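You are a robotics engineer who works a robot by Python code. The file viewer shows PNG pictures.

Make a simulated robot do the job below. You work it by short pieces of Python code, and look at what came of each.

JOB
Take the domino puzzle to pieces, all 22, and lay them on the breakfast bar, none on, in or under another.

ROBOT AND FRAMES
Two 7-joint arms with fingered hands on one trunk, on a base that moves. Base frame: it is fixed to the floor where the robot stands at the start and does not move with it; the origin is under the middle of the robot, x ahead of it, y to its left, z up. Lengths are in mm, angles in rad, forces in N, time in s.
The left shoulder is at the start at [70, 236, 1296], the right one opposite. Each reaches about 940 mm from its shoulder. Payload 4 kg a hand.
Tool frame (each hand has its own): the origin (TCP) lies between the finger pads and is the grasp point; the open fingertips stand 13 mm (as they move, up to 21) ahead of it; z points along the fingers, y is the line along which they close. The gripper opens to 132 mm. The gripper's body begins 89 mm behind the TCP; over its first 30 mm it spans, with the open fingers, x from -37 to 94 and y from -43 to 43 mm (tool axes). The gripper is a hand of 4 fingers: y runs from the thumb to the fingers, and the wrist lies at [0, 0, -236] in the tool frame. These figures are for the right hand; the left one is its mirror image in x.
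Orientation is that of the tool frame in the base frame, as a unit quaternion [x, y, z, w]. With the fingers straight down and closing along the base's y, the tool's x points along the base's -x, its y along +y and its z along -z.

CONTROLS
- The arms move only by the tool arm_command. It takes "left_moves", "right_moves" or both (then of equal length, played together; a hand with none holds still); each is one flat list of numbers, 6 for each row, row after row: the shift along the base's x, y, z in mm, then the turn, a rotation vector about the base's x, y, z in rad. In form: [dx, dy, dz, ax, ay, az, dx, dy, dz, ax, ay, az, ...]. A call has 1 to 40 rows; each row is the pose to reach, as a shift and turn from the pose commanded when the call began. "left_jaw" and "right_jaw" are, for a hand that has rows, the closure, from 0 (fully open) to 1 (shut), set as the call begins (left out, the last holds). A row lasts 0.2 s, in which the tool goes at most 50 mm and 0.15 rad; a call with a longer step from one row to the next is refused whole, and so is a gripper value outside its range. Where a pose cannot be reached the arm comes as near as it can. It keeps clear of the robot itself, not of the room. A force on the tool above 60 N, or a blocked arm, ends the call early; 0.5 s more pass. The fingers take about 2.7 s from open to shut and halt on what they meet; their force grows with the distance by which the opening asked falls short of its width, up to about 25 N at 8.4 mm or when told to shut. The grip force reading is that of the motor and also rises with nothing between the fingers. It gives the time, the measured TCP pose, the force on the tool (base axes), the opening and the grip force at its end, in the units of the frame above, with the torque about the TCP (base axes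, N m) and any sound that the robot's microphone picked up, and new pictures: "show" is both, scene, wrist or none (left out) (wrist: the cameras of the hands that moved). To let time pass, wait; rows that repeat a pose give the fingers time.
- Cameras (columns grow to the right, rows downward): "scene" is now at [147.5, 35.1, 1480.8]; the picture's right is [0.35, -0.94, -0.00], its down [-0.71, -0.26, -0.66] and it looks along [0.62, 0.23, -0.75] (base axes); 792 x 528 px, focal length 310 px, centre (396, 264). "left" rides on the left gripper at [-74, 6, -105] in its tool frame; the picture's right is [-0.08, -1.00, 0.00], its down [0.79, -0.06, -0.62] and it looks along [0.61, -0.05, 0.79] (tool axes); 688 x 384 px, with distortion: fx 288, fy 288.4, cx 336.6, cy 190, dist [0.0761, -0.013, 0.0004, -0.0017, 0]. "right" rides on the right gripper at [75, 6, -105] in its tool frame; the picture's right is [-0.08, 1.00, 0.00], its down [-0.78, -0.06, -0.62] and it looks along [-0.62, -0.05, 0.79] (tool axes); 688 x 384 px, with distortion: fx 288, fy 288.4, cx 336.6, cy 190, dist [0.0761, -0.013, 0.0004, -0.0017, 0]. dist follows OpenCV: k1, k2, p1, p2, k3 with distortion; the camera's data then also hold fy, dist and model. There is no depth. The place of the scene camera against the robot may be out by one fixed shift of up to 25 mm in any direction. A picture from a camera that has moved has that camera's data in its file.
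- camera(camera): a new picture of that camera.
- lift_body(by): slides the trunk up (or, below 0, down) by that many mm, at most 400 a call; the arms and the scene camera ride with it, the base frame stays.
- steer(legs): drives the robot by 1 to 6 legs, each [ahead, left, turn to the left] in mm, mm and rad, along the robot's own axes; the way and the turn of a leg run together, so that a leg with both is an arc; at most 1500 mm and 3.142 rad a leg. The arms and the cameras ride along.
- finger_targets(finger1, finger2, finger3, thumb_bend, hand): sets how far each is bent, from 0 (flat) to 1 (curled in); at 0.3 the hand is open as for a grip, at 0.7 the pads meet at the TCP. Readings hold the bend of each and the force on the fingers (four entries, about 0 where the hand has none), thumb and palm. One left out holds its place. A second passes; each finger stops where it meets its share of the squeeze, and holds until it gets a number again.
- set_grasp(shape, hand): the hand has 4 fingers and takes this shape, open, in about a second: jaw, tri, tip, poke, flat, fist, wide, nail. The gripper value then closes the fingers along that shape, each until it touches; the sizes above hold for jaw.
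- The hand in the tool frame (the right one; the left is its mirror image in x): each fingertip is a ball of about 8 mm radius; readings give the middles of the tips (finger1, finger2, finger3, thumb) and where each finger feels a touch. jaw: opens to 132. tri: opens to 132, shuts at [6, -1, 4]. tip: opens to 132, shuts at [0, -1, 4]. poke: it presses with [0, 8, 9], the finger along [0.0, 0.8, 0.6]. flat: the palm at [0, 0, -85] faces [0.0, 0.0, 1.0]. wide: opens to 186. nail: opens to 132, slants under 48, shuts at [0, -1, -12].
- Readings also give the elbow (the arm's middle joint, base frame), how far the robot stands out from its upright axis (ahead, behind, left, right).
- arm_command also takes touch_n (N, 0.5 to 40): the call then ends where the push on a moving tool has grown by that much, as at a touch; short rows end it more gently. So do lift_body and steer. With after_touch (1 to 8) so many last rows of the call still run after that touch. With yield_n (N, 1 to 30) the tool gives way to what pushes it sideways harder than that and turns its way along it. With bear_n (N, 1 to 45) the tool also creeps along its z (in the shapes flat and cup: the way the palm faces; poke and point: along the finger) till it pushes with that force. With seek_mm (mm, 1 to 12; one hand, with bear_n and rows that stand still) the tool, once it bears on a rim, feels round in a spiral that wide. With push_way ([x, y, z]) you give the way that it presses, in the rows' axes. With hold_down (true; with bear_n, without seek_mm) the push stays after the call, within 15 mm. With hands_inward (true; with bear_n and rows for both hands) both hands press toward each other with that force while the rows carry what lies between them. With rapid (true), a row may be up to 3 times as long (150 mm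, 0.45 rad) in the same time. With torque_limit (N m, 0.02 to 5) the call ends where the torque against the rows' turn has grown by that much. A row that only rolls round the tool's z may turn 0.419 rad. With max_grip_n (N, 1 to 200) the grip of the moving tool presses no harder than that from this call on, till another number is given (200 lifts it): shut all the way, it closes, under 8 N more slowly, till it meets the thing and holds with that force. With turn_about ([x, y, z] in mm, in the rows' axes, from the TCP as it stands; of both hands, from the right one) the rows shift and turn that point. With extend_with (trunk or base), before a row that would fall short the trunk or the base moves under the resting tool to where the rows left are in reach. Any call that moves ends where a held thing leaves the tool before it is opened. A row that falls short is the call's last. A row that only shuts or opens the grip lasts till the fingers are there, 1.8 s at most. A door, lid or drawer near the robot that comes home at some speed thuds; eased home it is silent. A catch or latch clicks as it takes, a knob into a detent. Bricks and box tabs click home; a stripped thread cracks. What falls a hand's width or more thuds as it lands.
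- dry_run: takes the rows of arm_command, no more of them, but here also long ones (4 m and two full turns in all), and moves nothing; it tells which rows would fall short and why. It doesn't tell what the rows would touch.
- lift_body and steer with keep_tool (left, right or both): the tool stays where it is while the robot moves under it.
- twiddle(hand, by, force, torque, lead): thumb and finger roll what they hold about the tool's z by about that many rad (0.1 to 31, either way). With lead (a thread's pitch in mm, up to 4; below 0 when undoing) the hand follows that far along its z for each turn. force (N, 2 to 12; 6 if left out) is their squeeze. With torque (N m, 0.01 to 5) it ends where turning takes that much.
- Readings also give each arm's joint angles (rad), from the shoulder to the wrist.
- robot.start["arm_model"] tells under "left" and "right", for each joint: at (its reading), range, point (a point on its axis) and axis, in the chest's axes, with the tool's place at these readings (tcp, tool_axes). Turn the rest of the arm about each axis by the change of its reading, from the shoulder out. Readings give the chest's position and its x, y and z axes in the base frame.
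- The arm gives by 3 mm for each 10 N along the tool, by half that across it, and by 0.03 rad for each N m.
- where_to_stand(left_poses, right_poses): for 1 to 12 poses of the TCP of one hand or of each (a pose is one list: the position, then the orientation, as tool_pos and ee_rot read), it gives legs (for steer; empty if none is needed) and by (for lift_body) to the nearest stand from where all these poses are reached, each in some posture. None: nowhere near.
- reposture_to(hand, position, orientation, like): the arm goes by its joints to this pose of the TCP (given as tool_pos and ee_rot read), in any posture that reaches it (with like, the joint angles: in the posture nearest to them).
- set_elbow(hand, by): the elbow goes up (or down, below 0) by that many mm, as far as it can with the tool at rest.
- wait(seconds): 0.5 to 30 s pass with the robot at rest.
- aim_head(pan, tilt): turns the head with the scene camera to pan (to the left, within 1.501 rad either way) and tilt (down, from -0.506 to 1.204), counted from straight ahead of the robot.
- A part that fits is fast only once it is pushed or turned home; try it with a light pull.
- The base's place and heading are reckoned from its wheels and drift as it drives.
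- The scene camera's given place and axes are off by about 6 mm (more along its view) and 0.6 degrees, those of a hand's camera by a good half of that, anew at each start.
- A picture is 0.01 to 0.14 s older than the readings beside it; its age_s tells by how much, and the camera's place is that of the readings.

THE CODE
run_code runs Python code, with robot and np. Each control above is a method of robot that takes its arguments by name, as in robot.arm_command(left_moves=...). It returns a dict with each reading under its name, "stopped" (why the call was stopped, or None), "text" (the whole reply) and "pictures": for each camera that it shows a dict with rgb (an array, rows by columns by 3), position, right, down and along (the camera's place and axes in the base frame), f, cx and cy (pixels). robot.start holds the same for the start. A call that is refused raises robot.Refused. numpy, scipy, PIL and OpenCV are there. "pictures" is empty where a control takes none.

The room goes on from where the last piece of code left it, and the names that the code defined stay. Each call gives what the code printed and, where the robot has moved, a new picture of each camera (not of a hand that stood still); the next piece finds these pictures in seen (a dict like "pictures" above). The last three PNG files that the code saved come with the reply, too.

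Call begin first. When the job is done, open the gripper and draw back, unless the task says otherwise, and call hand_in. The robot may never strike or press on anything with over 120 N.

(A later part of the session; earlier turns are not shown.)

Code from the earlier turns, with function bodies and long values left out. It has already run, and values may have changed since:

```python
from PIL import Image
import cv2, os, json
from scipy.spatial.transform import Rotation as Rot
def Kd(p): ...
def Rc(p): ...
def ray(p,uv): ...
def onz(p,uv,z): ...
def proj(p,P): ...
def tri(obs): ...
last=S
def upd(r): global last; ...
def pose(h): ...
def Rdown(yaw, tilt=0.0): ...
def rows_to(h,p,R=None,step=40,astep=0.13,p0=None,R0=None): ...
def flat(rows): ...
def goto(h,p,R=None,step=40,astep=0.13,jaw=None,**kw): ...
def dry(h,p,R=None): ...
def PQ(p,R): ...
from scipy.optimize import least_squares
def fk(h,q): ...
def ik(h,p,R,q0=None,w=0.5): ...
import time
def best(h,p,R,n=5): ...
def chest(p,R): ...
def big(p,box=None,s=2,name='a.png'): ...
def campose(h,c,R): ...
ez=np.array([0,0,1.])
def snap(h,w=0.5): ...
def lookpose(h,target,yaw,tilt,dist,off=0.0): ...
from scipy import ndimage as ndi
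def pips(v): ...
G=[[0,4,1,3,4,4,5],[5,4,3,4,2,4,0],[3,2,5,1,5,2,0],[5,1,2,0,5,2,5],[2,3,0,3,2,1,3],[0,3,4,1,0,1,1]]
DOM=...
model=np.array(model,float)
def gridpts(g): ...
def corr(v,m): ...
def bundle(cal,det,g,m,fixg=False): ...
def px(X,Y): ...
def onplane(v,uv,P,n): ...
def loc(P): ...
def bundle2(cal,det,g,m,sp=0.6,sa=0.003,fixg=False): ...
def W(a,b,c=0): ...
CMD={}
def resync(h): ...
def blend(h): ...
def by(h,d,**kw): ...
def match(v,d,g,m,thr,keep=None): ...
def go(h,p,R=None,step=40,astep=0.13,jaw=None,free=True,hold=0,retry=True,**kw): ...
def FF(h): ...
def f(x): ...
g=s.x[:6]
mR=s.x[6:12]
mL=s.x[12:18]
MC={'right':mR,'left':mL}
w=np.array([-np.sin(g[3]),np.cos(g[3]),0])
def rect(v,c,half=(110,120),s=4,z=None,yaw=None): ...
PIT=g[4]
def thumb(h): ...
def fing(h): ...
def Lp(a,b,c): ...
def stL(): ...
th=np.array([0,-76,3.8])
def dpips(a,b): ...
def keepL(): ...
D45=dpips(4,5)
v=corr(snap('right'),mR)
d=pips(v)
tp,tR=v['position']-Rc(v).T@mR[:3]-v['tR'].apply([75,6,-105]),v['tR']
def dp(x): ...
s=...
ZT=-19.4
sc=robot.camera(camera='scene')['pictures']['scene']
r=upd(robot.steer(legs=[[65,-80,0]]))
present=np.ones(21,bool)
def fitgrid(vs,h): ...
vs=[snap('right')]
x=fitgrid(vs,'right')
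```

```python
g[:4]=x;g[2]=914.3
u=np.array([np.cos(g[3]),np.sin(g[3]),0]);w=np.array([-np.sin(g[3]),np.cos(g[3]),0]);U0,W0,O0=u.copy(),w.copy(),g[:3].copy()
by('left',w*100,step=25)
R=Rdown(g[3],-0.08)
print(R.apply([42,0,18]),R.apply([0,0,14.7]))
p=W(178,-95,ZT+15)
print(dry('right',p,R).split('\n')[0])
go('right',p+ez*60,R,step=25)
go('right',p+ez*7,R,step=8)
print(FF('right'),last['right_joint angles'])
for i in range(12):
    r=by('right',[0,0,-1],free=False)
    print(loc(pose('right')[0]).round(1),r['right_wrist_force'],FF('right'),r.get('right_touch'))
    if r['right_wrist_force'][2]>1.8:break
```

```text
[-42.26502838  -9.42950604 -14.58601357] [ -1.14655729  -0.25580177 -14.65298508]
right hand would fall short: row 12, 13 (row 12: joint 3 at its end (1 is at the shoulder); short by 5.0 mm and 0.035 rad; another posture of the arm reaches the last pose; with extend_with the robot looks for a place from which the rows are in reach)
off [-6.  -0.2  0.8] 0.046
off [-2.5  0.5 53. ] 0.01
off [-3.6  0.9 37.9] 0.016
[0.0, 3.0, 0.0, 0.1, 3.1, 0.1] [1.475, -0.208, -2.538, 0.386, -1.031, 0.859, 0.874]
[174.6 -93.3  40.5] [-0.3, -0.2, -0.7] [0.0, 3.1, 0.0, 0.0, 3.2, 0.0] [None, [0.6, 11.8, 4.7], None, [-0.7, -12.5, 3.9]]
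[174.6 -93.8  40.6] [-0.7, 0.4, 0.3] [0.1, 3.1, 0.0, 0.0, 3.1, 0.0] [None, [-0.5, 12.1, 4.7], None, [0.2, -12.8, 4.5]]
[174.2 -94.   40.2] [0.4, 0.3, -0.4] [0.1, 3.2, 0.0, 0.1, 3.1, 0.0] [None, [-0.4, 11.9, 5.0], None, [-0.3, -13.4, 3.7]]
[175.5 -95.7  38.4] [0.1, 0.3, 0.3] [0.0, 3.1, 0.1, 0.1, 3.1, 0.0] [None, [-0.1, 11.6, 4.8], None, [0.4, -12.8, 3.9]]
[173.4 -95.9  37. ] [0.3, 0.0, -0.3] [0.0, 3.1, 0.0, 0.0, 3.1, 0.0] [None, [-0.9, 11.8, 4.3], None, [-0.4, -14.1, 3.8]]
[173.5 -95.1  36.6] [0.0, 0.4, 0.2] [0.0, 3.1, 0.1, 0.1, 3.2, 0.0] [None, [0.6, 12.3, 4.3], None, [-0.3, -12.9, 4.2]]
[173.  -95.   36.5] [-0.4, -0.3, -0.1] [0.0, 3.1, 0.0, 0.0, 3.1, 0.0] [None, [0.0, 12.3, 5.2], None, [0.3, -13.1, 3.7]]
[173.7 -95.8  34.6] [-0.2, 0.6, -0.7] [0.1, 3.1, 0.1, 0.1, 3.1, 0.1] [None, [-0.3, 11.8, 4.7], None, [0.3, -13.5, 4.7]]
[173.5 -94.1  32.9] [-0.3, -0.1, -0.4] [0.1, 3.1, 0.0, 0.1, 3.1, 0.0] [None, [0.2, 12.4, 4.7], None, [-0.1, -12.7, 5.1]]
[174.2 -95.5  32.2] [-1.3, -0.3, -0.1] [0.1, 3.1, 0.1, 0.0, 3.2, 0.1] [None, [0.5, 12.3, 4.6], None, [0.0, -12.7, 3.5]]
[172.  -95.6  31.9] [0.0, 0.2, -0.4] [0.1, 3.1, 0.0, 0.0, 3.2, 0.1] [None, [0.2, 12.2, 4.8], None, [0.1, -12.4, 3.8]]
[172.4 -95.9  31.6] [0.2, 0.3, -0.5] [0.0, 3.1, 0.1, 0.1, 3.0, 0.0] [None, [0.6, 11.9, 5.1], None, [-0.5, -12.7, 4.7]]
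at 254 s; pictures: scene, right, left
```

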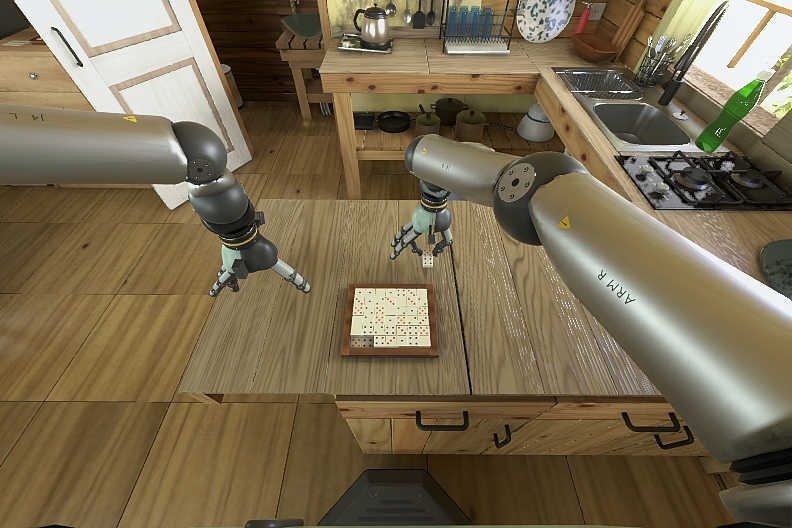

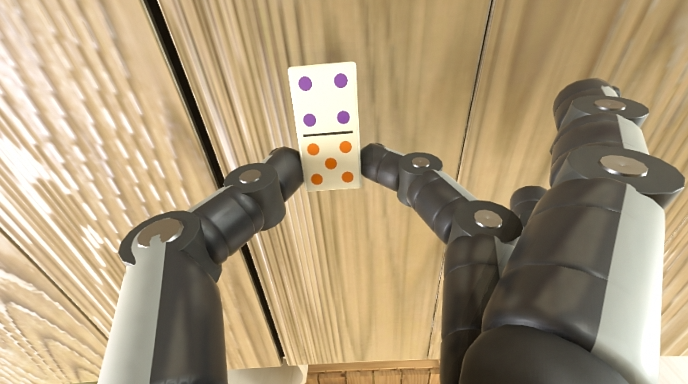

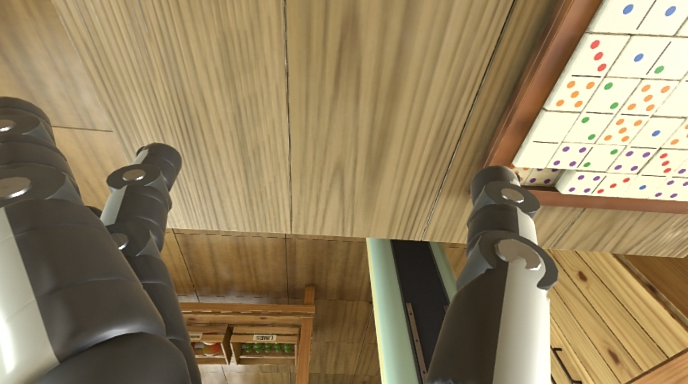

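```python
resync('right')
R=Rdown(g[3],0.0);p=W(160,-100,ZT+15)
go('right',p+ez*30,R,step=8)
print(dry('right',p,R).split('\n')[0])
r=go('right',p+ez*8,R,step=6)
print(r['text'][:200],last['right_joint angles'])
for i in range(12):
    r=by('right',[0,0,-1],free=False)
    if r['right_wrist_force'][2]>1.8:break
print(loc(pose('right')[0]).round(1),r['right_wrist_force'],FF('right'),r.get('right_touch'))
```

```text
every row is in reach
time: 256.9
left_tool_pos: [660.9, 343.2, 1023.1]
left_ee_rot: [-0.106, 0.994, 0.0, 0.0]
left_wrist_force: [0.2, 0.9, -0.2]
left_ft_torque: [0.0, 0.0, 0.01]
left_width: 131.8
left_grip_force: 0.1
left [1.491, -0.052, -2.267, 0.681, -1.028, 0.456, 0.899]
[159.7 -99.   -5.4] [0.7, -1.4, 1.9] [0.1, 3.9, 0.1, 0.0, 4.5, 0.1] [None, [0.3, 13.4, 6.1], None, [0.0, -16.0, 6.7]]
at 261 s; pictures: scene, right
```

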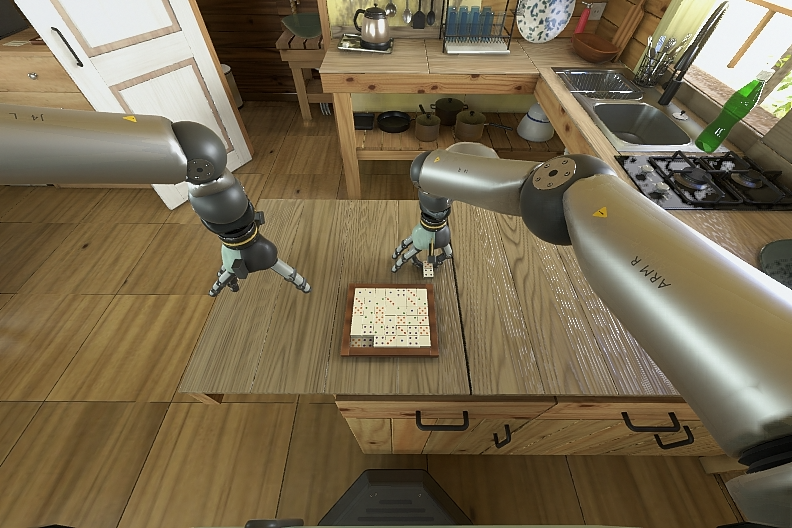

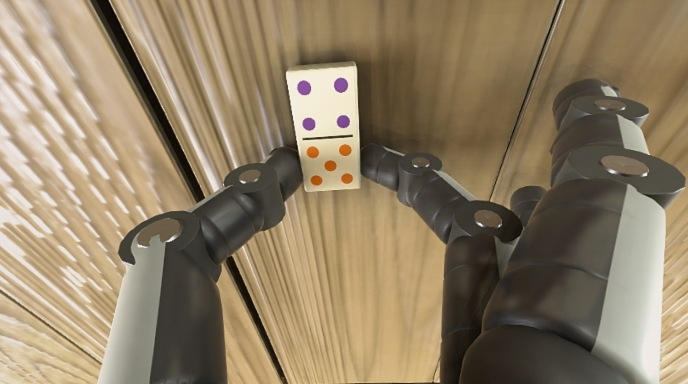

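```python
r=by('right',[0,0,0.5],jaw=0.7,hold=4,free=False)
by('right',ez*40-u*10,step=8)
v=snap('right');big(v,(200,60,480,260),2)
go('right',W(20,-260,90),Rdown(g[3]+np.pi/2,0.1),step=30,jaw=0.3)
RY=Rdown(g[3]+np.pi/2)
go('left',W(0,40,80),RY,step=30,jaw=0.0)
vA=snap('left')
Image.fromarray(rect(corr(vA,mL),g[:2],(110,125),4)).save('b.png')
```

```text
at 272 s; pictures: scene, right, left, a.png, b.png
```

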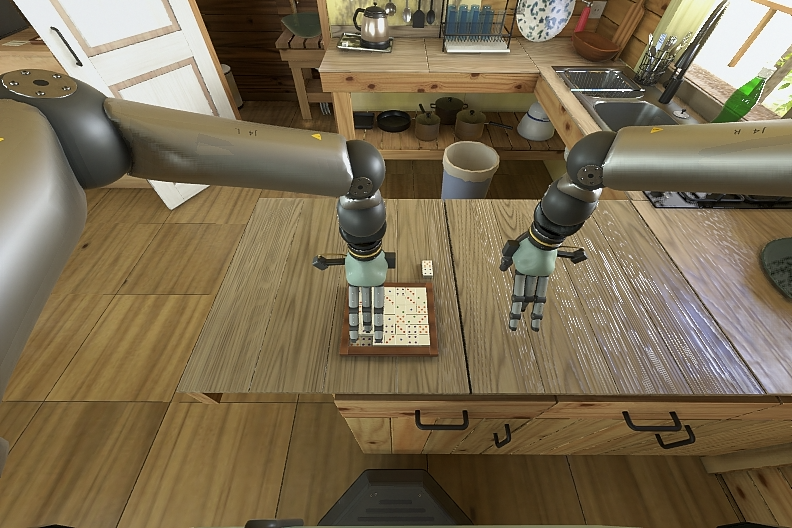

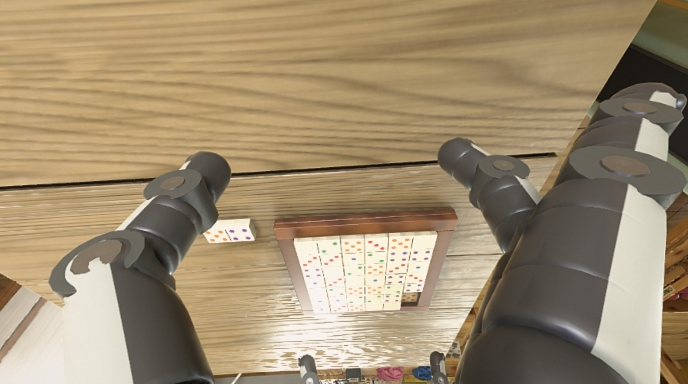

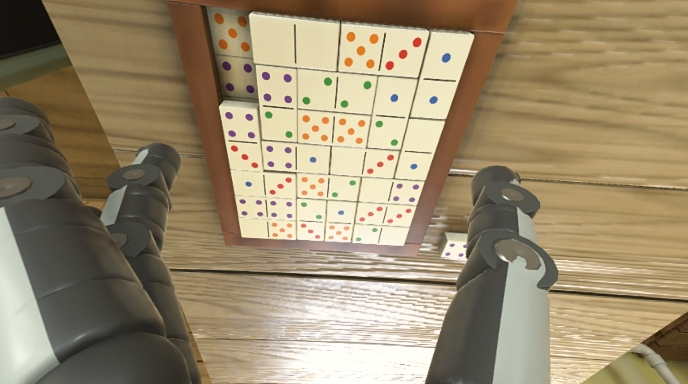

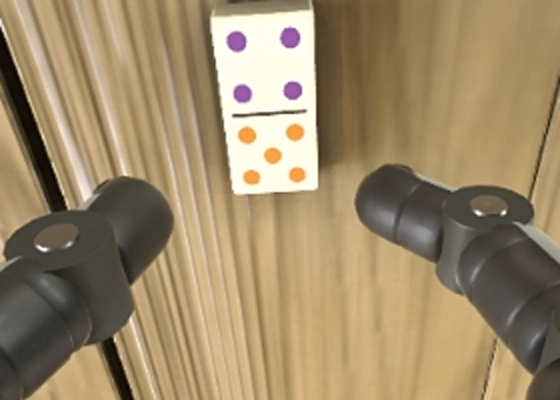

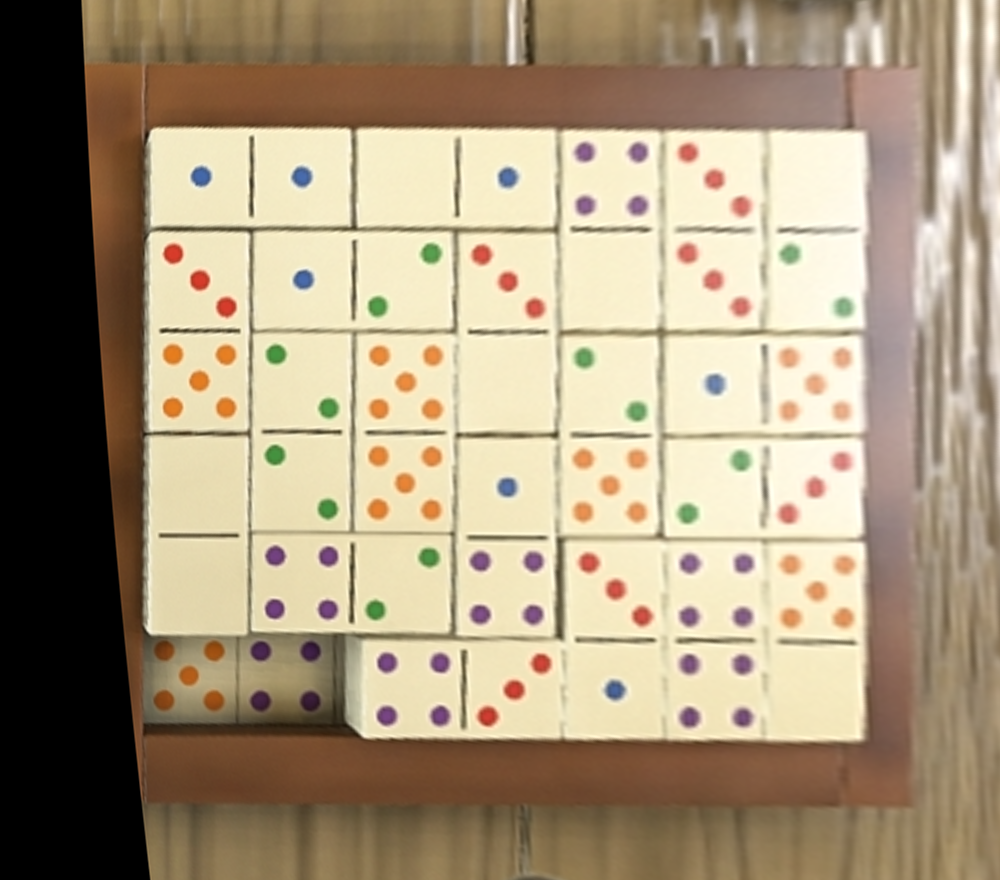

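```python
NAMES='A B C D E F G H I J K L M N O P Q R S T U'.split()
ST={}
for nme,(a,b) in zip(NAMES,DOM):
    ST[nme]=dict(n=(G[a[1]][a[0]],G[b[1]][b[0]]),p=np.array([((a[1]+b[1])/2-2.5)*PIT,((a[0]+b[0])/2-3)*PIT,0.0 if a[0]==b[0] else np.pi/2]),z=0.0,tray=True)
ST['E'].update(p=np.array([143.,-100,0]),z=-7.4,tray=False)
DL,DW=25.3,12.55
_l,_t=np.meshgrid(np.arange(-26.25,26.3,0.75),np.arange(-13.5,13.6,0.75),indexing='ij');_l=_l.ravel();_t=_t.ravel()
def templ(n):
    T=np.zeros(len(_l))
    for l,t,_,c in dpips(*n):T=np.maximum(T,np.clip(2.35-np.hypot(_l-l,_t-t)+0.5,0,1))
    T=np.maximum(T,0.9*np.clip(1.1-abs(_l),0,1)*(abs(_t)<10))
    e=np.maximum(abs(_l)-DL,abs(_t)-DW)
    return np.maximum(T,0.45*np.clip(e+0.7,0,1))
def handmask(v,h='left'):
    im=v['rgb'].astype(int);m=(im.max(2)<135)&(im.max(2)-im.min(2)<20)
    m=ndi.binary_opening(m,iterations=3);return ndi.binary_dilation(m,iterations=3)
def feat(v):
    im=v['rgb'].astype(np.float32);mn=im.min(2)
    wh=np.percentile(mn[mn>0],97)
    loc_=np.maximum(cv2.GaussianBlur(cv2.dilate(cv2.GaussianBlur(mn,(0,0),1),np.ones((17,17))),(0,0),3),0.62*wh)
    F=np.clip(1-mn/loc_,0,0.6)
    F[handmask(v)]=np.nan
    return F
def dpts(p,z,l,t):
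    c,s=np.cos(p[2]),np.sin(p[2]);a=p[0]+l*c-t*s;b=p[1]+l*s+t*c
    return O0+a[:,None]*U0+b[:,None]*W0+ez*z
def score(v,F,T,p,z):
    uv=proj(v,dpts(p,z,_l,_t));f=ndi.map_coordinates(F,uv[:,::-1].T,order=1,cval=np.nan)
    ok=~np.isnan(f)
    if ok.mean()<0.55:return -1
    f=f[ok]-f[ok].mean();t=T[ok]-T[ok].mean()
    return f@t/(np.linalg.norm(f)*np.linalg.norm(t)+1e-6)
from scipy.optimize import minimize
def find(v,F,k,rad=(4,4),dy=(0,),p0=None,z=None):
    s=ST[k];T=templ(s['n']);p0=s['p'] if p0 is None else np.array(p0,float);z=s['z'] if z is None else z
    c=[p0+[a,b,y] for a in np.arange(-rad[0],rad[0]+.1,2) for b in np.arange(-rad[1],rad[1]+.1,2) for y in dy]
    sc=[score(v,F,T,p,z) for p in c];p=c[int(np.argmax(sc))]
    if max(sc)<0:return p0,-1
    sca=np.array([1,1,0.04])
    r=minimize(lambda x:-score(v,F,T,p+x*sca,z),np.zeros(3),method='Nelder-Mead',options=dict(initial_simplex=np.vstack([np.zeros(3),np.eye(3)*0.9]),xatol=0.05,fatol=1e-3))
    return p+r.x*sca,-r.fun
def overlay(v,keys=None,name='a.png',box=None,s=2):
    im=cv2.resize(np.ascontiguousarray(v['rgb']),None,fx=s,fy=s,interpolation=cv2.INTER_CUBIC)
    for k in keys or ST:
        P=dpts(ST[k]['p'],ST[k]['z'],np.array([-1,1,1,-1,0])*DL,np.array([-1,-1,1,1,0])*DW)
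        if ((P-v['position'])@v['along']).min()<30:continue
        q=((proj(v,P)+.5)*s-.5)
        if abs(q).max()>3000:continue
        cv2.polylines(im,[np.round(q[:4]*8).astype(np.int32)],True,(255,0,255),1,cv2.LINE_AA,3)
        cv2.putText(im,k,(int(q[4,0])-5,int(q[4,1])+5),0,0.55,(0,0,0),2)
    if box:im=im[box[1]*s:box[3]*s,box[0]*s:box[2]*s]
    Image.fromarray(im).save(name)
def survey(v,keys=None,rad=(4,4),thr=0.55,dy=(0,),quiet=False):
    F=feat(v);out={}
    for k in keys or [k for k in ST if ST[k]['tray']]:
        p,sc=find(v,F,k,rad,dy);out[k]=(np.round((p-ST[k]['p'])*[1,1,57.3],1).tolist(),round(float(sc),2))
        if sc>thr:ST[k]['p']=p
    if not quiet:print(out)
    return out
t0=time.time();v=corr(vA,mL);survey(v);overlay(v,box=(150,0,520,280));print(time.time()-t0)
```

```text
{'A': ([0.8, -2.1, -1.0], 0.8), 'B': ([1.2, -2.8, -0.1], 0.82), 'C': ([1.3, -3.1, -0.4], 0.82), 'D': ([1.7, -3.6, -0.3], 0.86), 'F': ([1.3, -1.6, -0.5], 0.87), 'G': ([2.7, -1.3, -0.6], 0.89), 'H': ([1.7, -0.9, -0.3], 0.88), 'I': ([0.9, -2.1, -0.2], 0.89), 'J': ([1.3, -1.8, -0.3], 0.91), 'K': ([1.9, -1.8, -0.6], 0.91), 'L': ([2.2, -1.6, -0.6], 0.87), 'M': ([1.2, -2.2, 0.1], 0.85), 'N': ([1.5, -1.8, -0.2], 0.88), 'O': ([1.8, -1.4, -0.1], 0.92), 'P': ([1.4, -2.5, -0.3], 0.86), 'Q': ([1.5, -2.3, -0.4], 0.87), 'R': ([1.5, -2.1, -0.3], 0.86), 'S': ([1.7, -1.8, -0.0], 0.88), 'T': ([1.8, -2.0, -0.3], 0.89), 'U': ([1.9, -1.6, -0.0], 0.9)}
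2.2666025161743164
at 272 s; pictures: a.png
```

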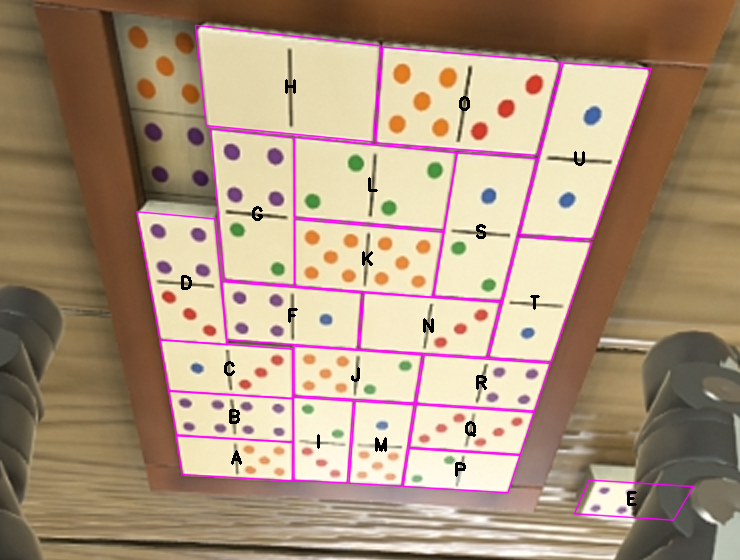

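```python
H='left'
def dragshape():
    global th
    if last['left_width']<120 or last['left_shape']!='tip':
        upd(robot.set_grasp(shape='tip',hand=H))
    r=upd(robot.finger_targets(finger2=0.02,thumb_bend=0.22,hand=H));th=np.array(r['left_fingertips'][3]);return r
r=dragshape();print(r['left_fingertips'],r['left_bend'])
def down(h,zmin,fn,step=0.8,test=None):
    while loc(CMD[h][0])[2]>zmin:
        r=by(h,[0,0,-step],free=False)
        if max(FF(h))>fn:return True
    return False
k='D';p=ST[k]['p'];RL=RY
go(H,Lp(p[0],p[1]+3,22),RL,step=20)
go(H,Lp(p[0],p[1]+3,11),RL,step=4)
print(down(H,0,1.0));stL()
print(last['left_fingertips'])
r=by(H,w*29,step=3,bear_n=3,free=False);resync(H);stL();print(r['text'][:150])
by(H,ez*25,step=8,free=False)
v=corr(snap(H),mL);F=feat(v);print(p,find(v,F,k,(4,20),p0=p+[0,14,0]))
```

```text
[[-23.8, 103.3, -12.7], [-0.3, 102.4, -12.2], [22.8, 102.0, -11.6], [-0.2, -83.6, -0.7]] [0.01, 0.02, 0.01, 0.19]
True
[-62.2  12.3   7.6] [-61.9  12.4   8.6] 3.1 [-0.6, 0.5, 3.8] [None, None, None, [0.3, -82.7, 8.2]]
[[-23.8, 103.3, -12.7], [-0.3, 102.4, -12.2], [22.8, 102.0, -11.6], [0.4, -82.7, -0.1]]
[-61.8  42.3   6.6] [-58.5  41.9   7.7] 2.8 [1.5, -0.2, 2.9] [None, None, None, [0.1, -86.8, 5.6]]
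time: 281.4
left_tool_pos: [561.2, 108.9, 920.2]
left_ee_rot: [0.78, -0.626, 0.001, 0.0]
left_wrist_force: [1.5, -0.2, 2.9]
left_ft_torque: [0.04, -0.
[-62.26788857   9.20642586   1.56582977] (array([-62.96444594,  25.23619654,   1.56841288]), np.float64(0.8611192610407425))
at 283 s; pictures: scene, left
```

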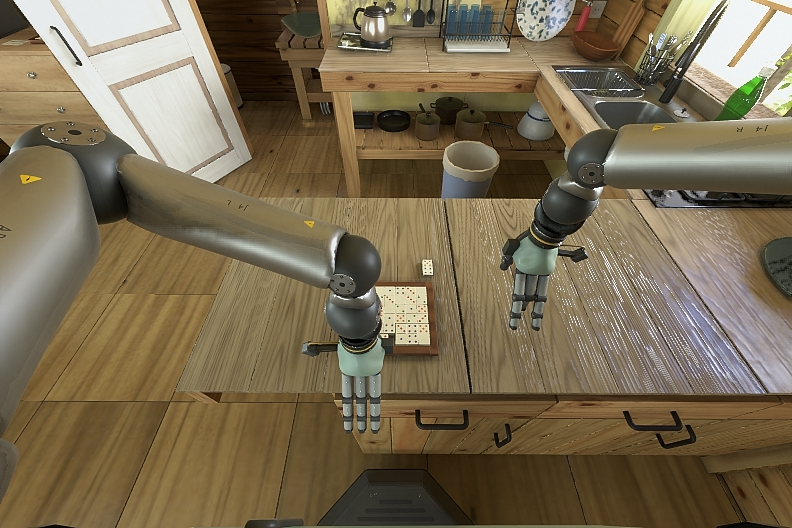

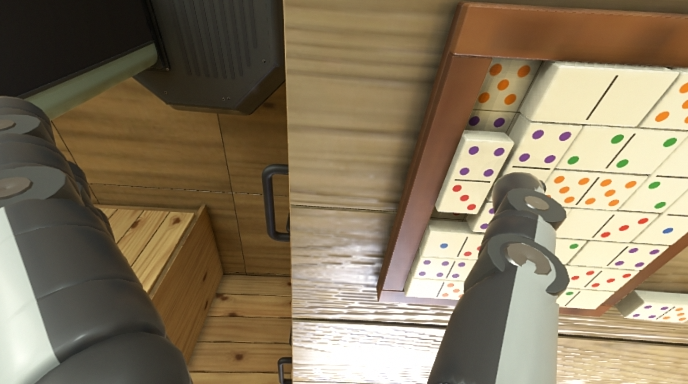

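```python
ST[k]['p']=find(v,F,k,(4,20),p0=p+[0,14,0])[0];p=ST[k]['p']
go(H,Lp(p[0]-2,p[1]+5,12),RL,step=6)
print(down(H,0,1.2));stL()
for i in range(4):
    r=by(H,w*3.5+ez*np.clip((FF(H)[4]-2.5)*0.25,-0.5,0.5),step=2,free=False);stL()
by(H,ez*25,step=8,free=False)
v=corr(snap(H),mL);F=feat(v);q=find(v,F,k,(4,12),p0=p+[0,8,0]);print(p,q);ST[k]['p']=q[0]
```

```text
True
[-63.8  30.7   8. ] [-65.5  30.7   8.8] 2.0 [0.0, 1.0, 1.9] [None, None, None, [0.2, -82.9, 8.2]]
[-63.8  34.2   7.9] [-65.9  32.8   9.9] 0.5 [-0.1, 0.5, 0.4] [None, None, None, [0.1, -83.8, 8.0]]
[-63.8  37.7   7.4] [-63.4  35.7  11.1] 0.0 [0.1, -1.3, -1.5] None
[-63.8  41.2   6.9] [-63.7  39.9   8.2] 4.0 [0.1, -0.3, 4.2] [None, None, None, [-0.3, -83.3, 6.3]]
[-63.8  44.7   7.3] [-62.7  42.    9.1] 0.8 [0.4, 0.3, 1.0] [None, None, None, [0.1, -87.2, 6.2]]
[-62.96444594  25.23619654   1.56841288] (array([-61.92970017,  32.98378506,   1.56630558]), np.float64(0.873611621790559))
at 292 s; pictures: scene, left
```

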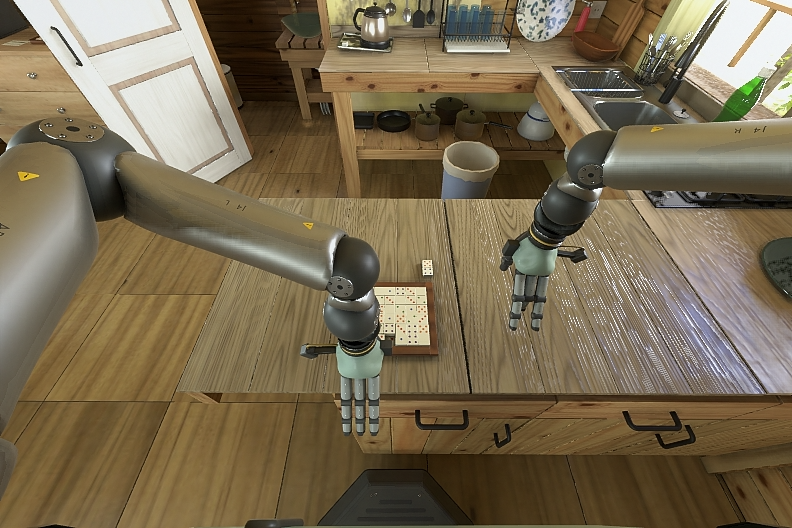

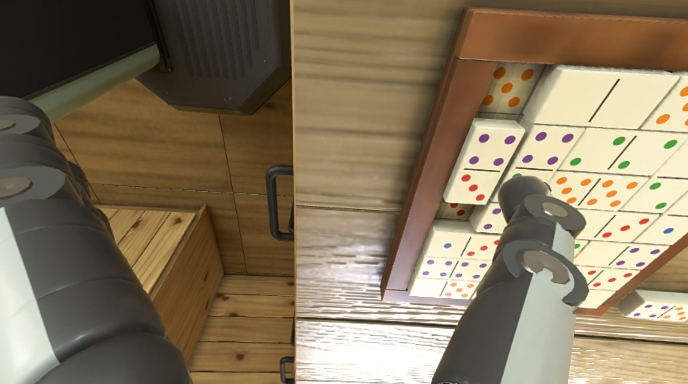

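```python
def jw(width):return 1-width/132.
def tcpvis(v):  # v corrected; tool origin as the picture's own pose has it
    return v['position']-Rc(v).T@mL[:3]-v['tR'].apply([-74,6,-105])
def hover(k,ydir,width,z=34,rad=(4,4),tiltx=0.0):
    # ydir: angle of tool y in the (u,w) plane
    R=Rdown(g[3]+ydir-np.pi/2)*Rot.from_rotvec([tiltx,0,0]);p=ST[k]['p']
    if loc(CMD[H][0])[2]<45 and np.linalg.norm(loc(CMD[H][0])[:2]-p[:2])>15: by(H,ez*(45-loc(CMD[H][0])[2]),step=15)
    big_=(R*CMD[H][1].inv()).magnitude()>0.1 or np.linalg.norm(loc(CMD[H][0])[:2]-p[:2])>30
    if big_: go(H,W(p[0],p[1],50),R,step=30,jaw=jw(width))
    go(H,W(p[0],p[1],z),R,step=8,jaw=jw(width))
    v=corr(snap(H),mL);out=survey(v,[k],rad,dy=(-0.1,0,0.1),quiet=True)
    print('hover',k,out[k],'w',last[H+'_width'],'tcp',loc(tcpvis(v)).round(1),loc(v['tp']).round(1),'cmd',loc(CMD[H][0]).round(1))
    return v,out[k][1]
by(H,ez*25,step=12)
upd(robot.set_grasp(shape='tip',hand=H))
v,sc=hover('D',np.pi/2,58)
survey(v,['C','F','G','H'],quiet=True)
overlay(v,box=(150,40,540,300));print(last['left_fingertips'],ST['D']['p'],ST['C']['p'])
```

```text
hover D ([-1.2, 0.3, 0.2], 0.89) w 57.7 tcp [-61.3  30.6  35.4] [-63.1  33.   36.2] cmd [-62.2  33.   34.4]
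[[-23.2, 103.5, -12.6], [-0.2, 35.7, 4.2], [22.8, 102.8, -12.8], [-0.6, -39.2, 4.4]] [-63.13879442  33.27992881   1.56969994] [-49.88212053 -29.96362166   0.00050494]
at 299 s; pictures: scene, left, a.png
```

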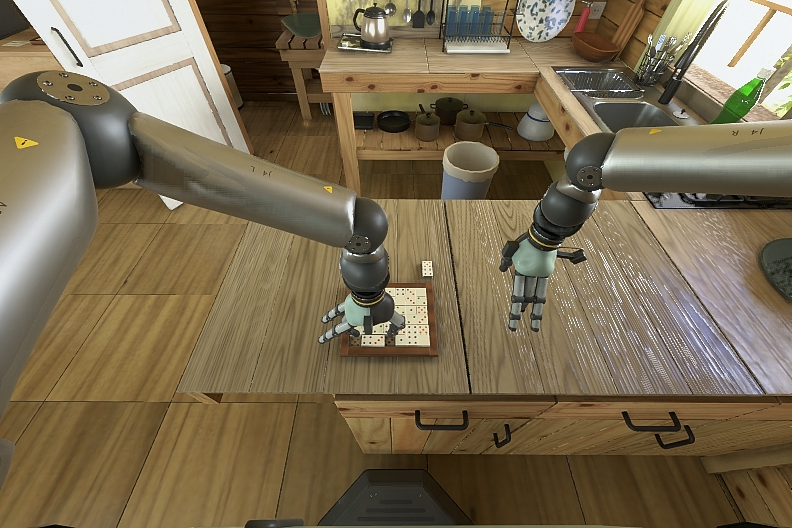

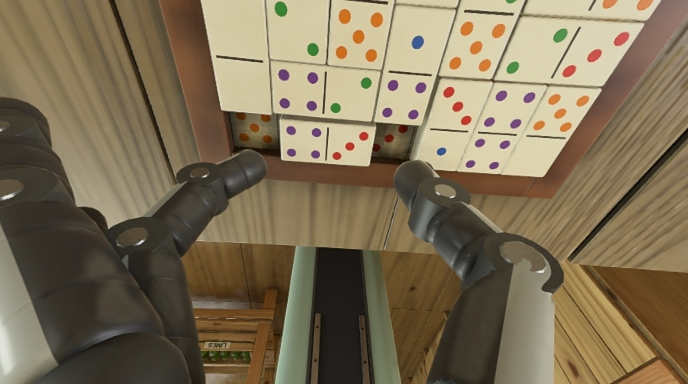

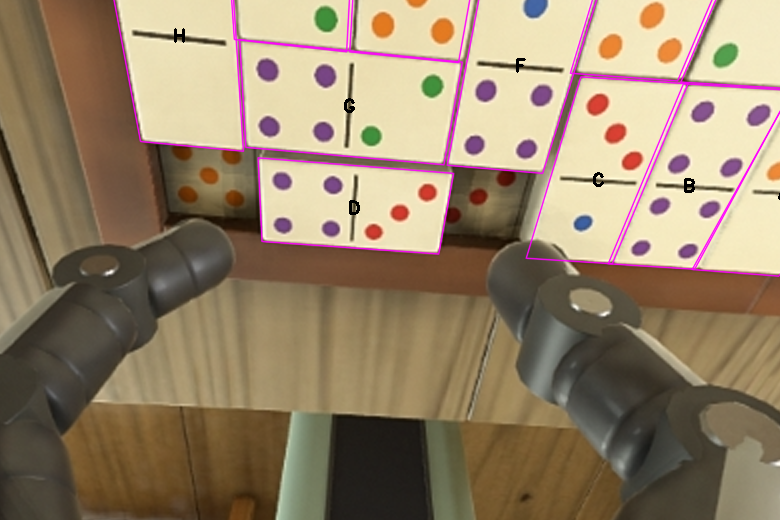

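```python
tips=np.array(last['left_fingertips'])[[1,3]]
print(proj(v,tcpvis(v)+v['tR'].apply(tips)).round(1))
def aim(v,k,bias=(0,0)):
    R=CMD[H][1];p=ST[k]['p'];t=loc(tcpvis(v))
    d=(p[0]+bias[0]-t[0])*u+(p[1]+bias[1]-t[1])*w+R.apply([0,1.3,0])*[1,1,0]
    return CMD[H][0]+d,t[2]-loc(CMD[H][0])[2]
def sink(pt,ztouch,fn=0.8,start=13.5):
    pt=pt.copy();pt[2]=g[2]+ztouch+start+6;go(H,pt,step=6,free=False)
    z=ztouch+start
    while z>ztouch-3.5:
        pt[2]=g[2]+z;r=go(H,pt,step=2,free=False)
        if max(FF(H))>fn:break
        z-= 2.0 if z>ztouch+3.5 else 1.0
    print('sank to',round(z,1),loc(pose(H)[0]).round(1),FF(H),last.get(H+'_touch'));return z
pt,dz=aim(v,'D',(0,1.0))
z=sink(pt,2.5)
v2=corr(snap(H,0),mL);overlay(v2,box=(200,90,480,240),s=3)
```

```text
[[251.3 168.7]
 [415.7 178.5]]
sank to 2.0 [-64.8  39.5   3.7] [0.0, 1.9, 0.0, 0.1, 0.1, 0.1] [None, [0.1, 36.8, 13.3], None, None]
at 305 s; pictures: scene, left, a.png
```

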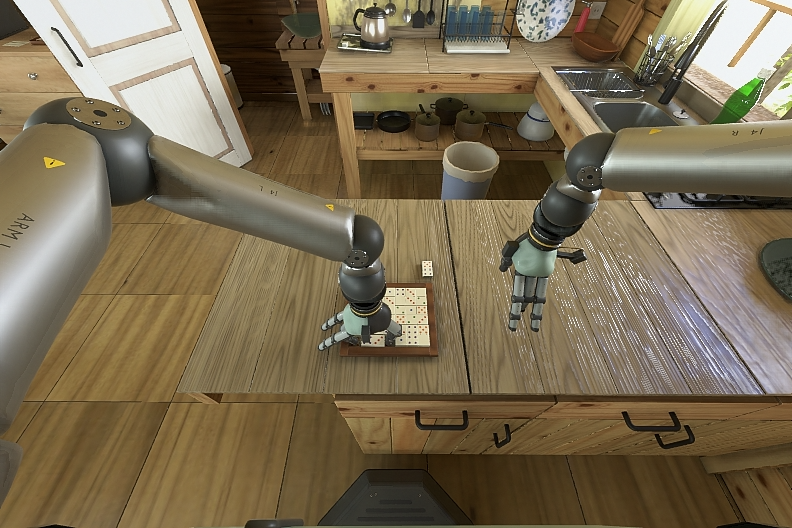

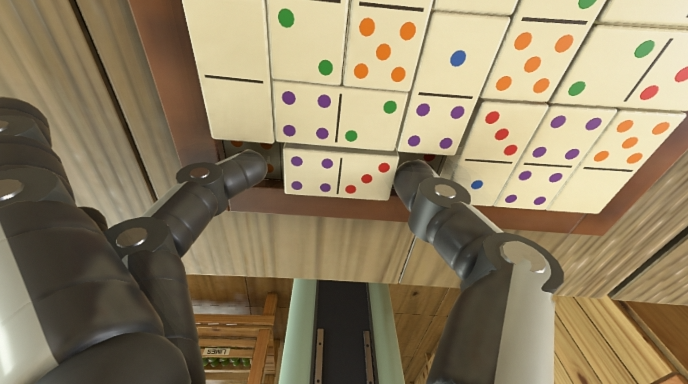

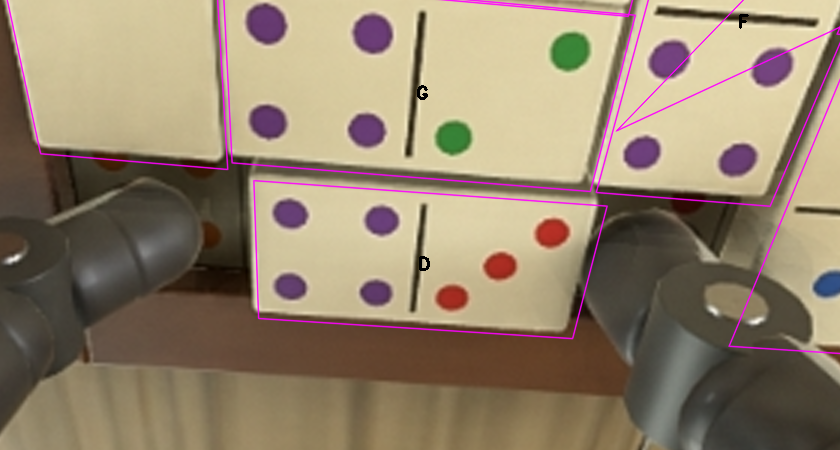

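```python
def grab(wd):
    r=by(H,[0,0,0.5],jaw=jw(wd-11),max_grip_n=9,hold=5,free=False)
    print('grip',r[H+'_width'],FF(H),r.get(H+'_touch'),r[H+'_wrist_force'])
    r=by(H,ez*9,step=2.5,free=False)
    if r['stopped'] or min(FF(H)[1],FF(H)[4])<1:print('LOST?',FF(H),r[H+'_width']);return False
    r=by(H,ez*32,step=8)
    print('lifted',r[H+'_width'],FF(H),r.get(H+'_touch'),r[H+'_wrist_force'])
    return min(FF(H)[1],FF(H)[4])>1 and r[H+'_width']>wd-7
by(H,-w*1.5+ez*0.3,free=False)
print(grab(50.6))
```

```text
grip 44.6 [0.0, 8.8, 0.1, 0.1, 8.4, 0.0] [None, [0.2, 23.2, 5.8], None, [0.9, -26.2, 4.1]] [-0.6, 0.0, 0.2]
lifted 44.6 [0.0, 8.6, 0.0, 0.1, 8.5, 0.0] [None, [-0.4, 23.5, 4.6], None, [0.0, -26.1, 3.7]] [0.4, -0.5, 0.3]
True
at 310 s; pictures: scene, left
```

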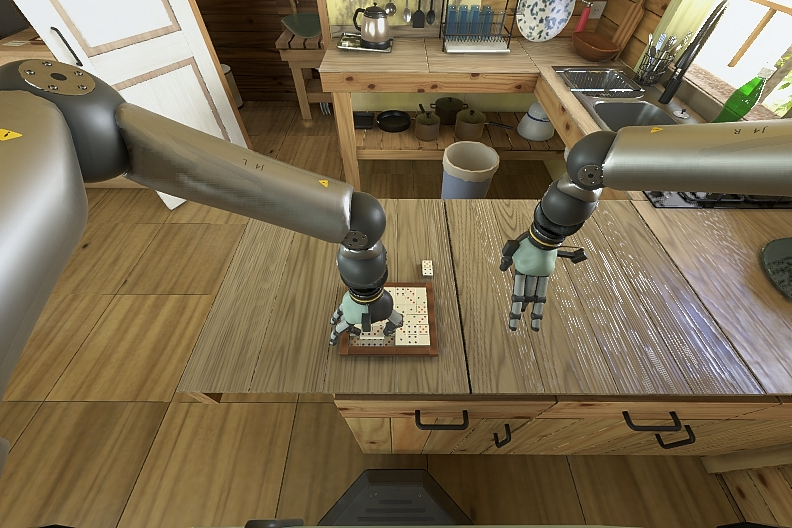

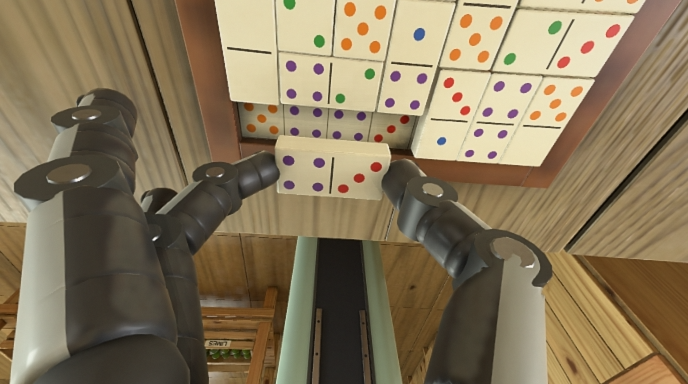

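```python
print(last['left_fingertips'])
SLOTS=[(140,5),(140,85)]+[(a,b) for a in (160,109,58,7,-44,-95) for b in (168,250,332)]
nslot=0
def place(k,wd):
    global nslot
    a,b=SLOTS[nslot]
    ydir=np.pi/2 if (wd>40 or nslot<2) else np.pi
    R=Rdown(g[3]+ydir-np.pi/2);off=R.apply([0,1.3,0])
    if loc(CMD[H][0])[2]<40:by(H,ez*(42-loc(CMD[H][0])[2]),step=10)
    go(H,W(a,b,42)+off,R,step=25,astep=0.11)
    go(H,W(a,b,8)+off,R,step=10)
    if np.linalg.norm(loc(pose(H)[0])-[a,b,8])>8 or min(FF(H)[1],FF(H)[4])<0.8:
        print('PLACE PROBLEM',loc(pose(H)[0]),FF(H));return False
    go(H,W(a,b,-1)+off,R,step=3,free=False)
    for i in range(9):
        if last[H+'_wrist_force'][2]>1.6:break
        by(H,[0,0,-1.0],free=False)
    print('set at',loc(pose(H)[0]).round(1),last[H+'_wrist_force'],FF(H))
    by(H,[0,0,0.4],jaw=jw(wd+9),hold=4,free=False)
    by(H,ez*8,step=4,free=False);by(H,ez*36,step=12)
    ST[k].update(p=np.array([a,b,np.pi/2 if (wd>40)==(ydir<2) else 0.]),z=-7.4,tray=False);nslot+=1
    v=corr(snap(H,0),mL);F=feat(v)
    p,sc=find(v,F,k,(4,4),(0,np.pi));ST[k]['p']=p;print('placed',k,p.round(2),round(sc,2));return v
v=place('D',50.6)
```

```text
[[-23.2, 82.8, 1.5], [0.2, 29.6, 5.5], [22.4, 78.0, 2.7], [0.4, -33.7, 3.0]]
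set at [138.6   5.9  -4.3] [-0.5, 0.4, 2.7] [0.0, 9.8, 0.1, 0.1, 11.4, 0.1]
placed D [141.35   3.53   1.57] 0.87
at 322 s; pictures: scene, left
```

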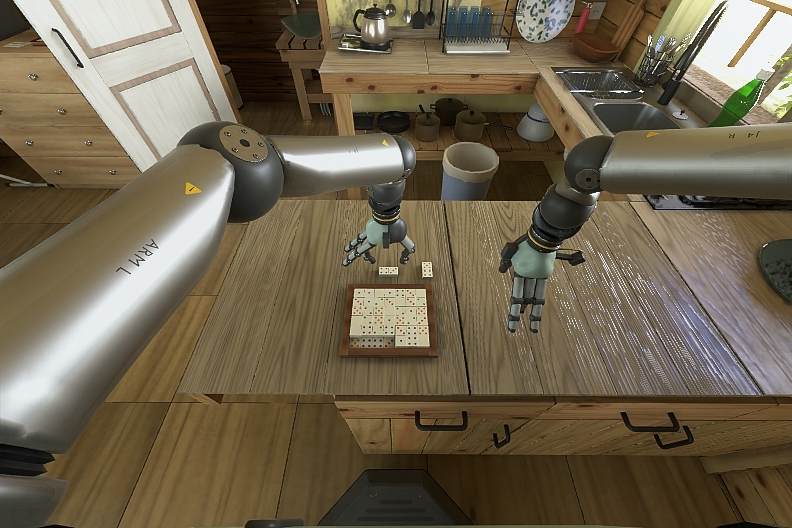

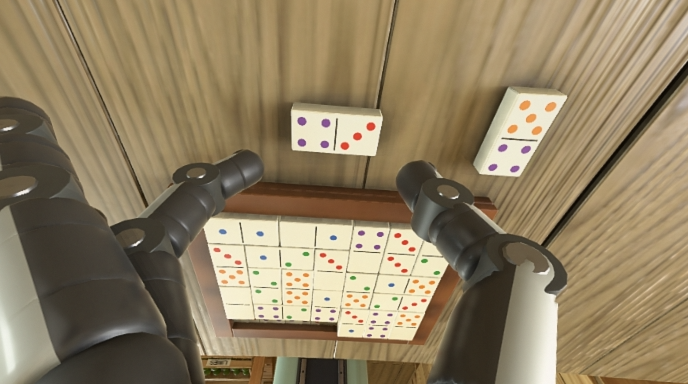

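```python
def dragshape():
    global th
    if last['left_width']<120 or last['left_shape']!='tip':
        upd(robot.set_grasp(shape='tip',hand=H))
    r=upd(robot.finger_targets(finger1=0.02,finger3=0.02,finger2=0.02,thumb_bend=0.3,hand=H));th=np.array(r['left_fingertips'][3]);return r
def drag(k,d,ydir=None,N=5,shape=True,at=(0,0)):
    global RL
    d=np.array(d,float);p=ST[k]['p'].copy()
    if ydir is None:ydir=np.pi/2 if abs(d[0])>abs(d[1]) else np.pi
    RL=Rdown(g[3]+ydir-np.pi/2)
    if loc(CMD[H][0])[2]<30:by(H,ez*(38-loc(CMD[H][0])[2]),step=12)
    if shape:
        dragshape()
    a,b=p[0]+at[0],p[1]+at[1]
    if shape: go(H,Lp(a,b,36),RL,step=30)
    go(H,Lp(a,b,20),RL,step=8)
    v=corr(snap(H,0),mL);F=feat(v);q,sc=find(v,F,k,(4,4))
    if sc>0.6:
        t=loc(tcpvis(v)+v['tR'].apply(th));c=loc(CMD[H][0]+RL.apply(th))
        e=np.clip((q[:2]-p[:2])-(t[:2]-c[:2]),-4,4)*0.7;a+=e[0];b+=e[1]
    go(H,Lp(a,b,11),RL,step=4,free=False)
    if not down(H,-3,1.0):print('no touch')
    z0=loc(CMD[H][0]+RL.apply(th))[2]
    r=by(H,[0,0,-1.0],free=False)
    p0=pose(H)[0]
    r=by(H,d[0]*u+d[1]*w,step=2.5,bear_n=N,free=False)
    print('drag',k,'touch z',round(z0,1),'moved',loc(pose(H)[0]-p0+g[:3]).round(1),r[H+'_wrist_force'],FF(H)[4],r.get(H+'_touch'),r[H+'_fingertips'][3])
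    resync(H);by(H,ez*22,step=7,free=False);resync(H)
    v=corr(snap(H,0),mL);F=feat(v)
    q,sc=find(v,F,k,(abs(d[0])/2+4,abs(d[1])/2+4),(-0.15,0,0.15),p0=p+np.r_[d/2,0])
    print('  domino moved',((q-p)*[1,1,57.3]).round(1),round(sc,2))
    if sc>0.55:ST[k]['p']=q
    return v,q[:2]-p[:2]
v,m=drag('G',(-26,0));overlay(v,box=(300,40,688,300))
```

```text
off [-2.9 -2.1 -3.7] 0.002
drag G touch z -11.4 moved [-27.7  -1.   -1.2] [1.6, -0.3, 3.5] 4.1 [None, None, None, [-0.2, -89.7, -3.2]] [-0.3, -86.6, -13.4]
  domino moved [-0.9  0.6 -0.2] 0.9
at 349 s; pictures: scene, left, a.png
```

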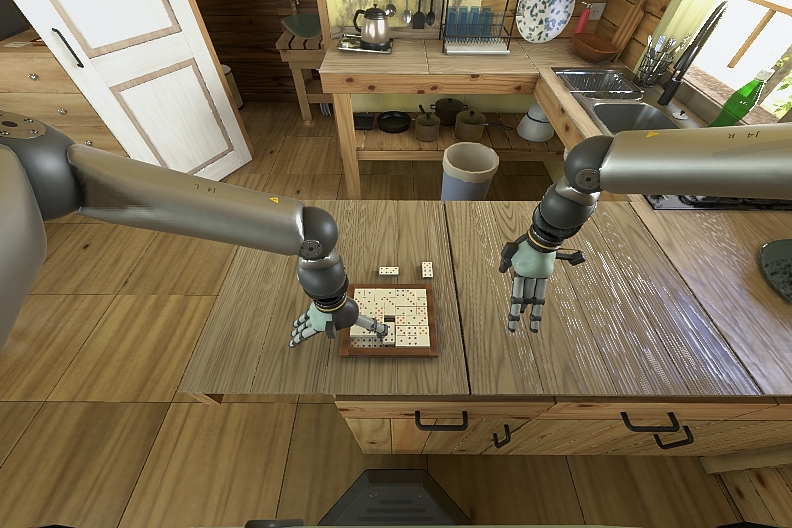

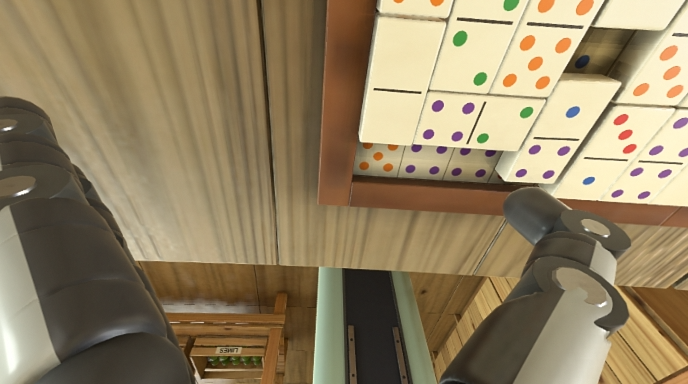

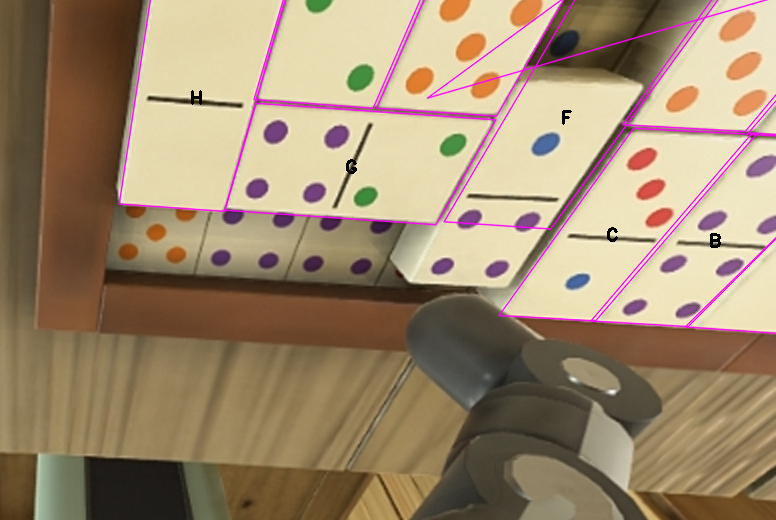

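```python
print(th,last['left_fingertips'],last['left_bend'],last['left_width'])
by(H,ez*25,step=10)
for i in range(2):
    r=upd(robot.finger_targets(thumb_bend=0.3,hand=H));print(r['left_fingertips'][3],r['left_bend'])
r=upd(robot.set_grasp(shape='tip',hand=H));print(r['left_fingertips'],r['left_bend'],r['left_width'])
r=upd(robot.wait(seconds=1));print(r['left_fingertips'],r['left_bend'],r['left_width'])
r=upd(robot.finger_targets(finger2=0.02,hand=H));print(r['left_fingertips'],r['left_bend'],r['left_width'])
r=upd(robot.wait(seconds=1));print(r['left_fingertips'],r['left_bend'],r['left_width'])
```

```text
[ -0.2 -64.3   7.8] [[-23.0, 102.3, -11.6], [0.6, 102.2, -11.9], [22.4, 101.5, -11.6], [-0.5, -84.1, -12.2]] [0.01, 0.01, 0.03, 0.0] 172.7
[-0.1, -69.9, 0.5] [0.01, 0.01, 0.03, 0.31]
[-0.6, -73.6, 3.9] [0.01, 0.01, 0.03, 0.24]
[[-23.0, 102.3, -11.6], [0.2, 74.7, 5.0], [23.1, 101.7, -11.7], [-0.4, -76.8, 4.2]] [0.01, 0.29, 0.02, 0.26] 131.9
[[-23.0, 102.3, -11.6], [0.2, 74.7, 5.0], [23.1, 101.7, -11.7], [-0.4, -76.8, 4.2]] [0.01, 0.29, 0.02, 0.26] 131.9
[[-23.0, 102.3, -11.6], [0.3, 91.8, -5.6], [23.1, 101.7, -11.7], [-0.4, -76.8, 4.2]] [0.01, 0.13, 0.02, 0.26] 165.1
[[-23.0, 102.3, -11.6], [0.2, 102.1, -10.2], [23.1, 101.7, -11.7], [-0.4, -76.8, 4.2]] [0.01, 0.01, 0.02, 0.2] 165.7
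at 356 s; pictures: scene, left
```

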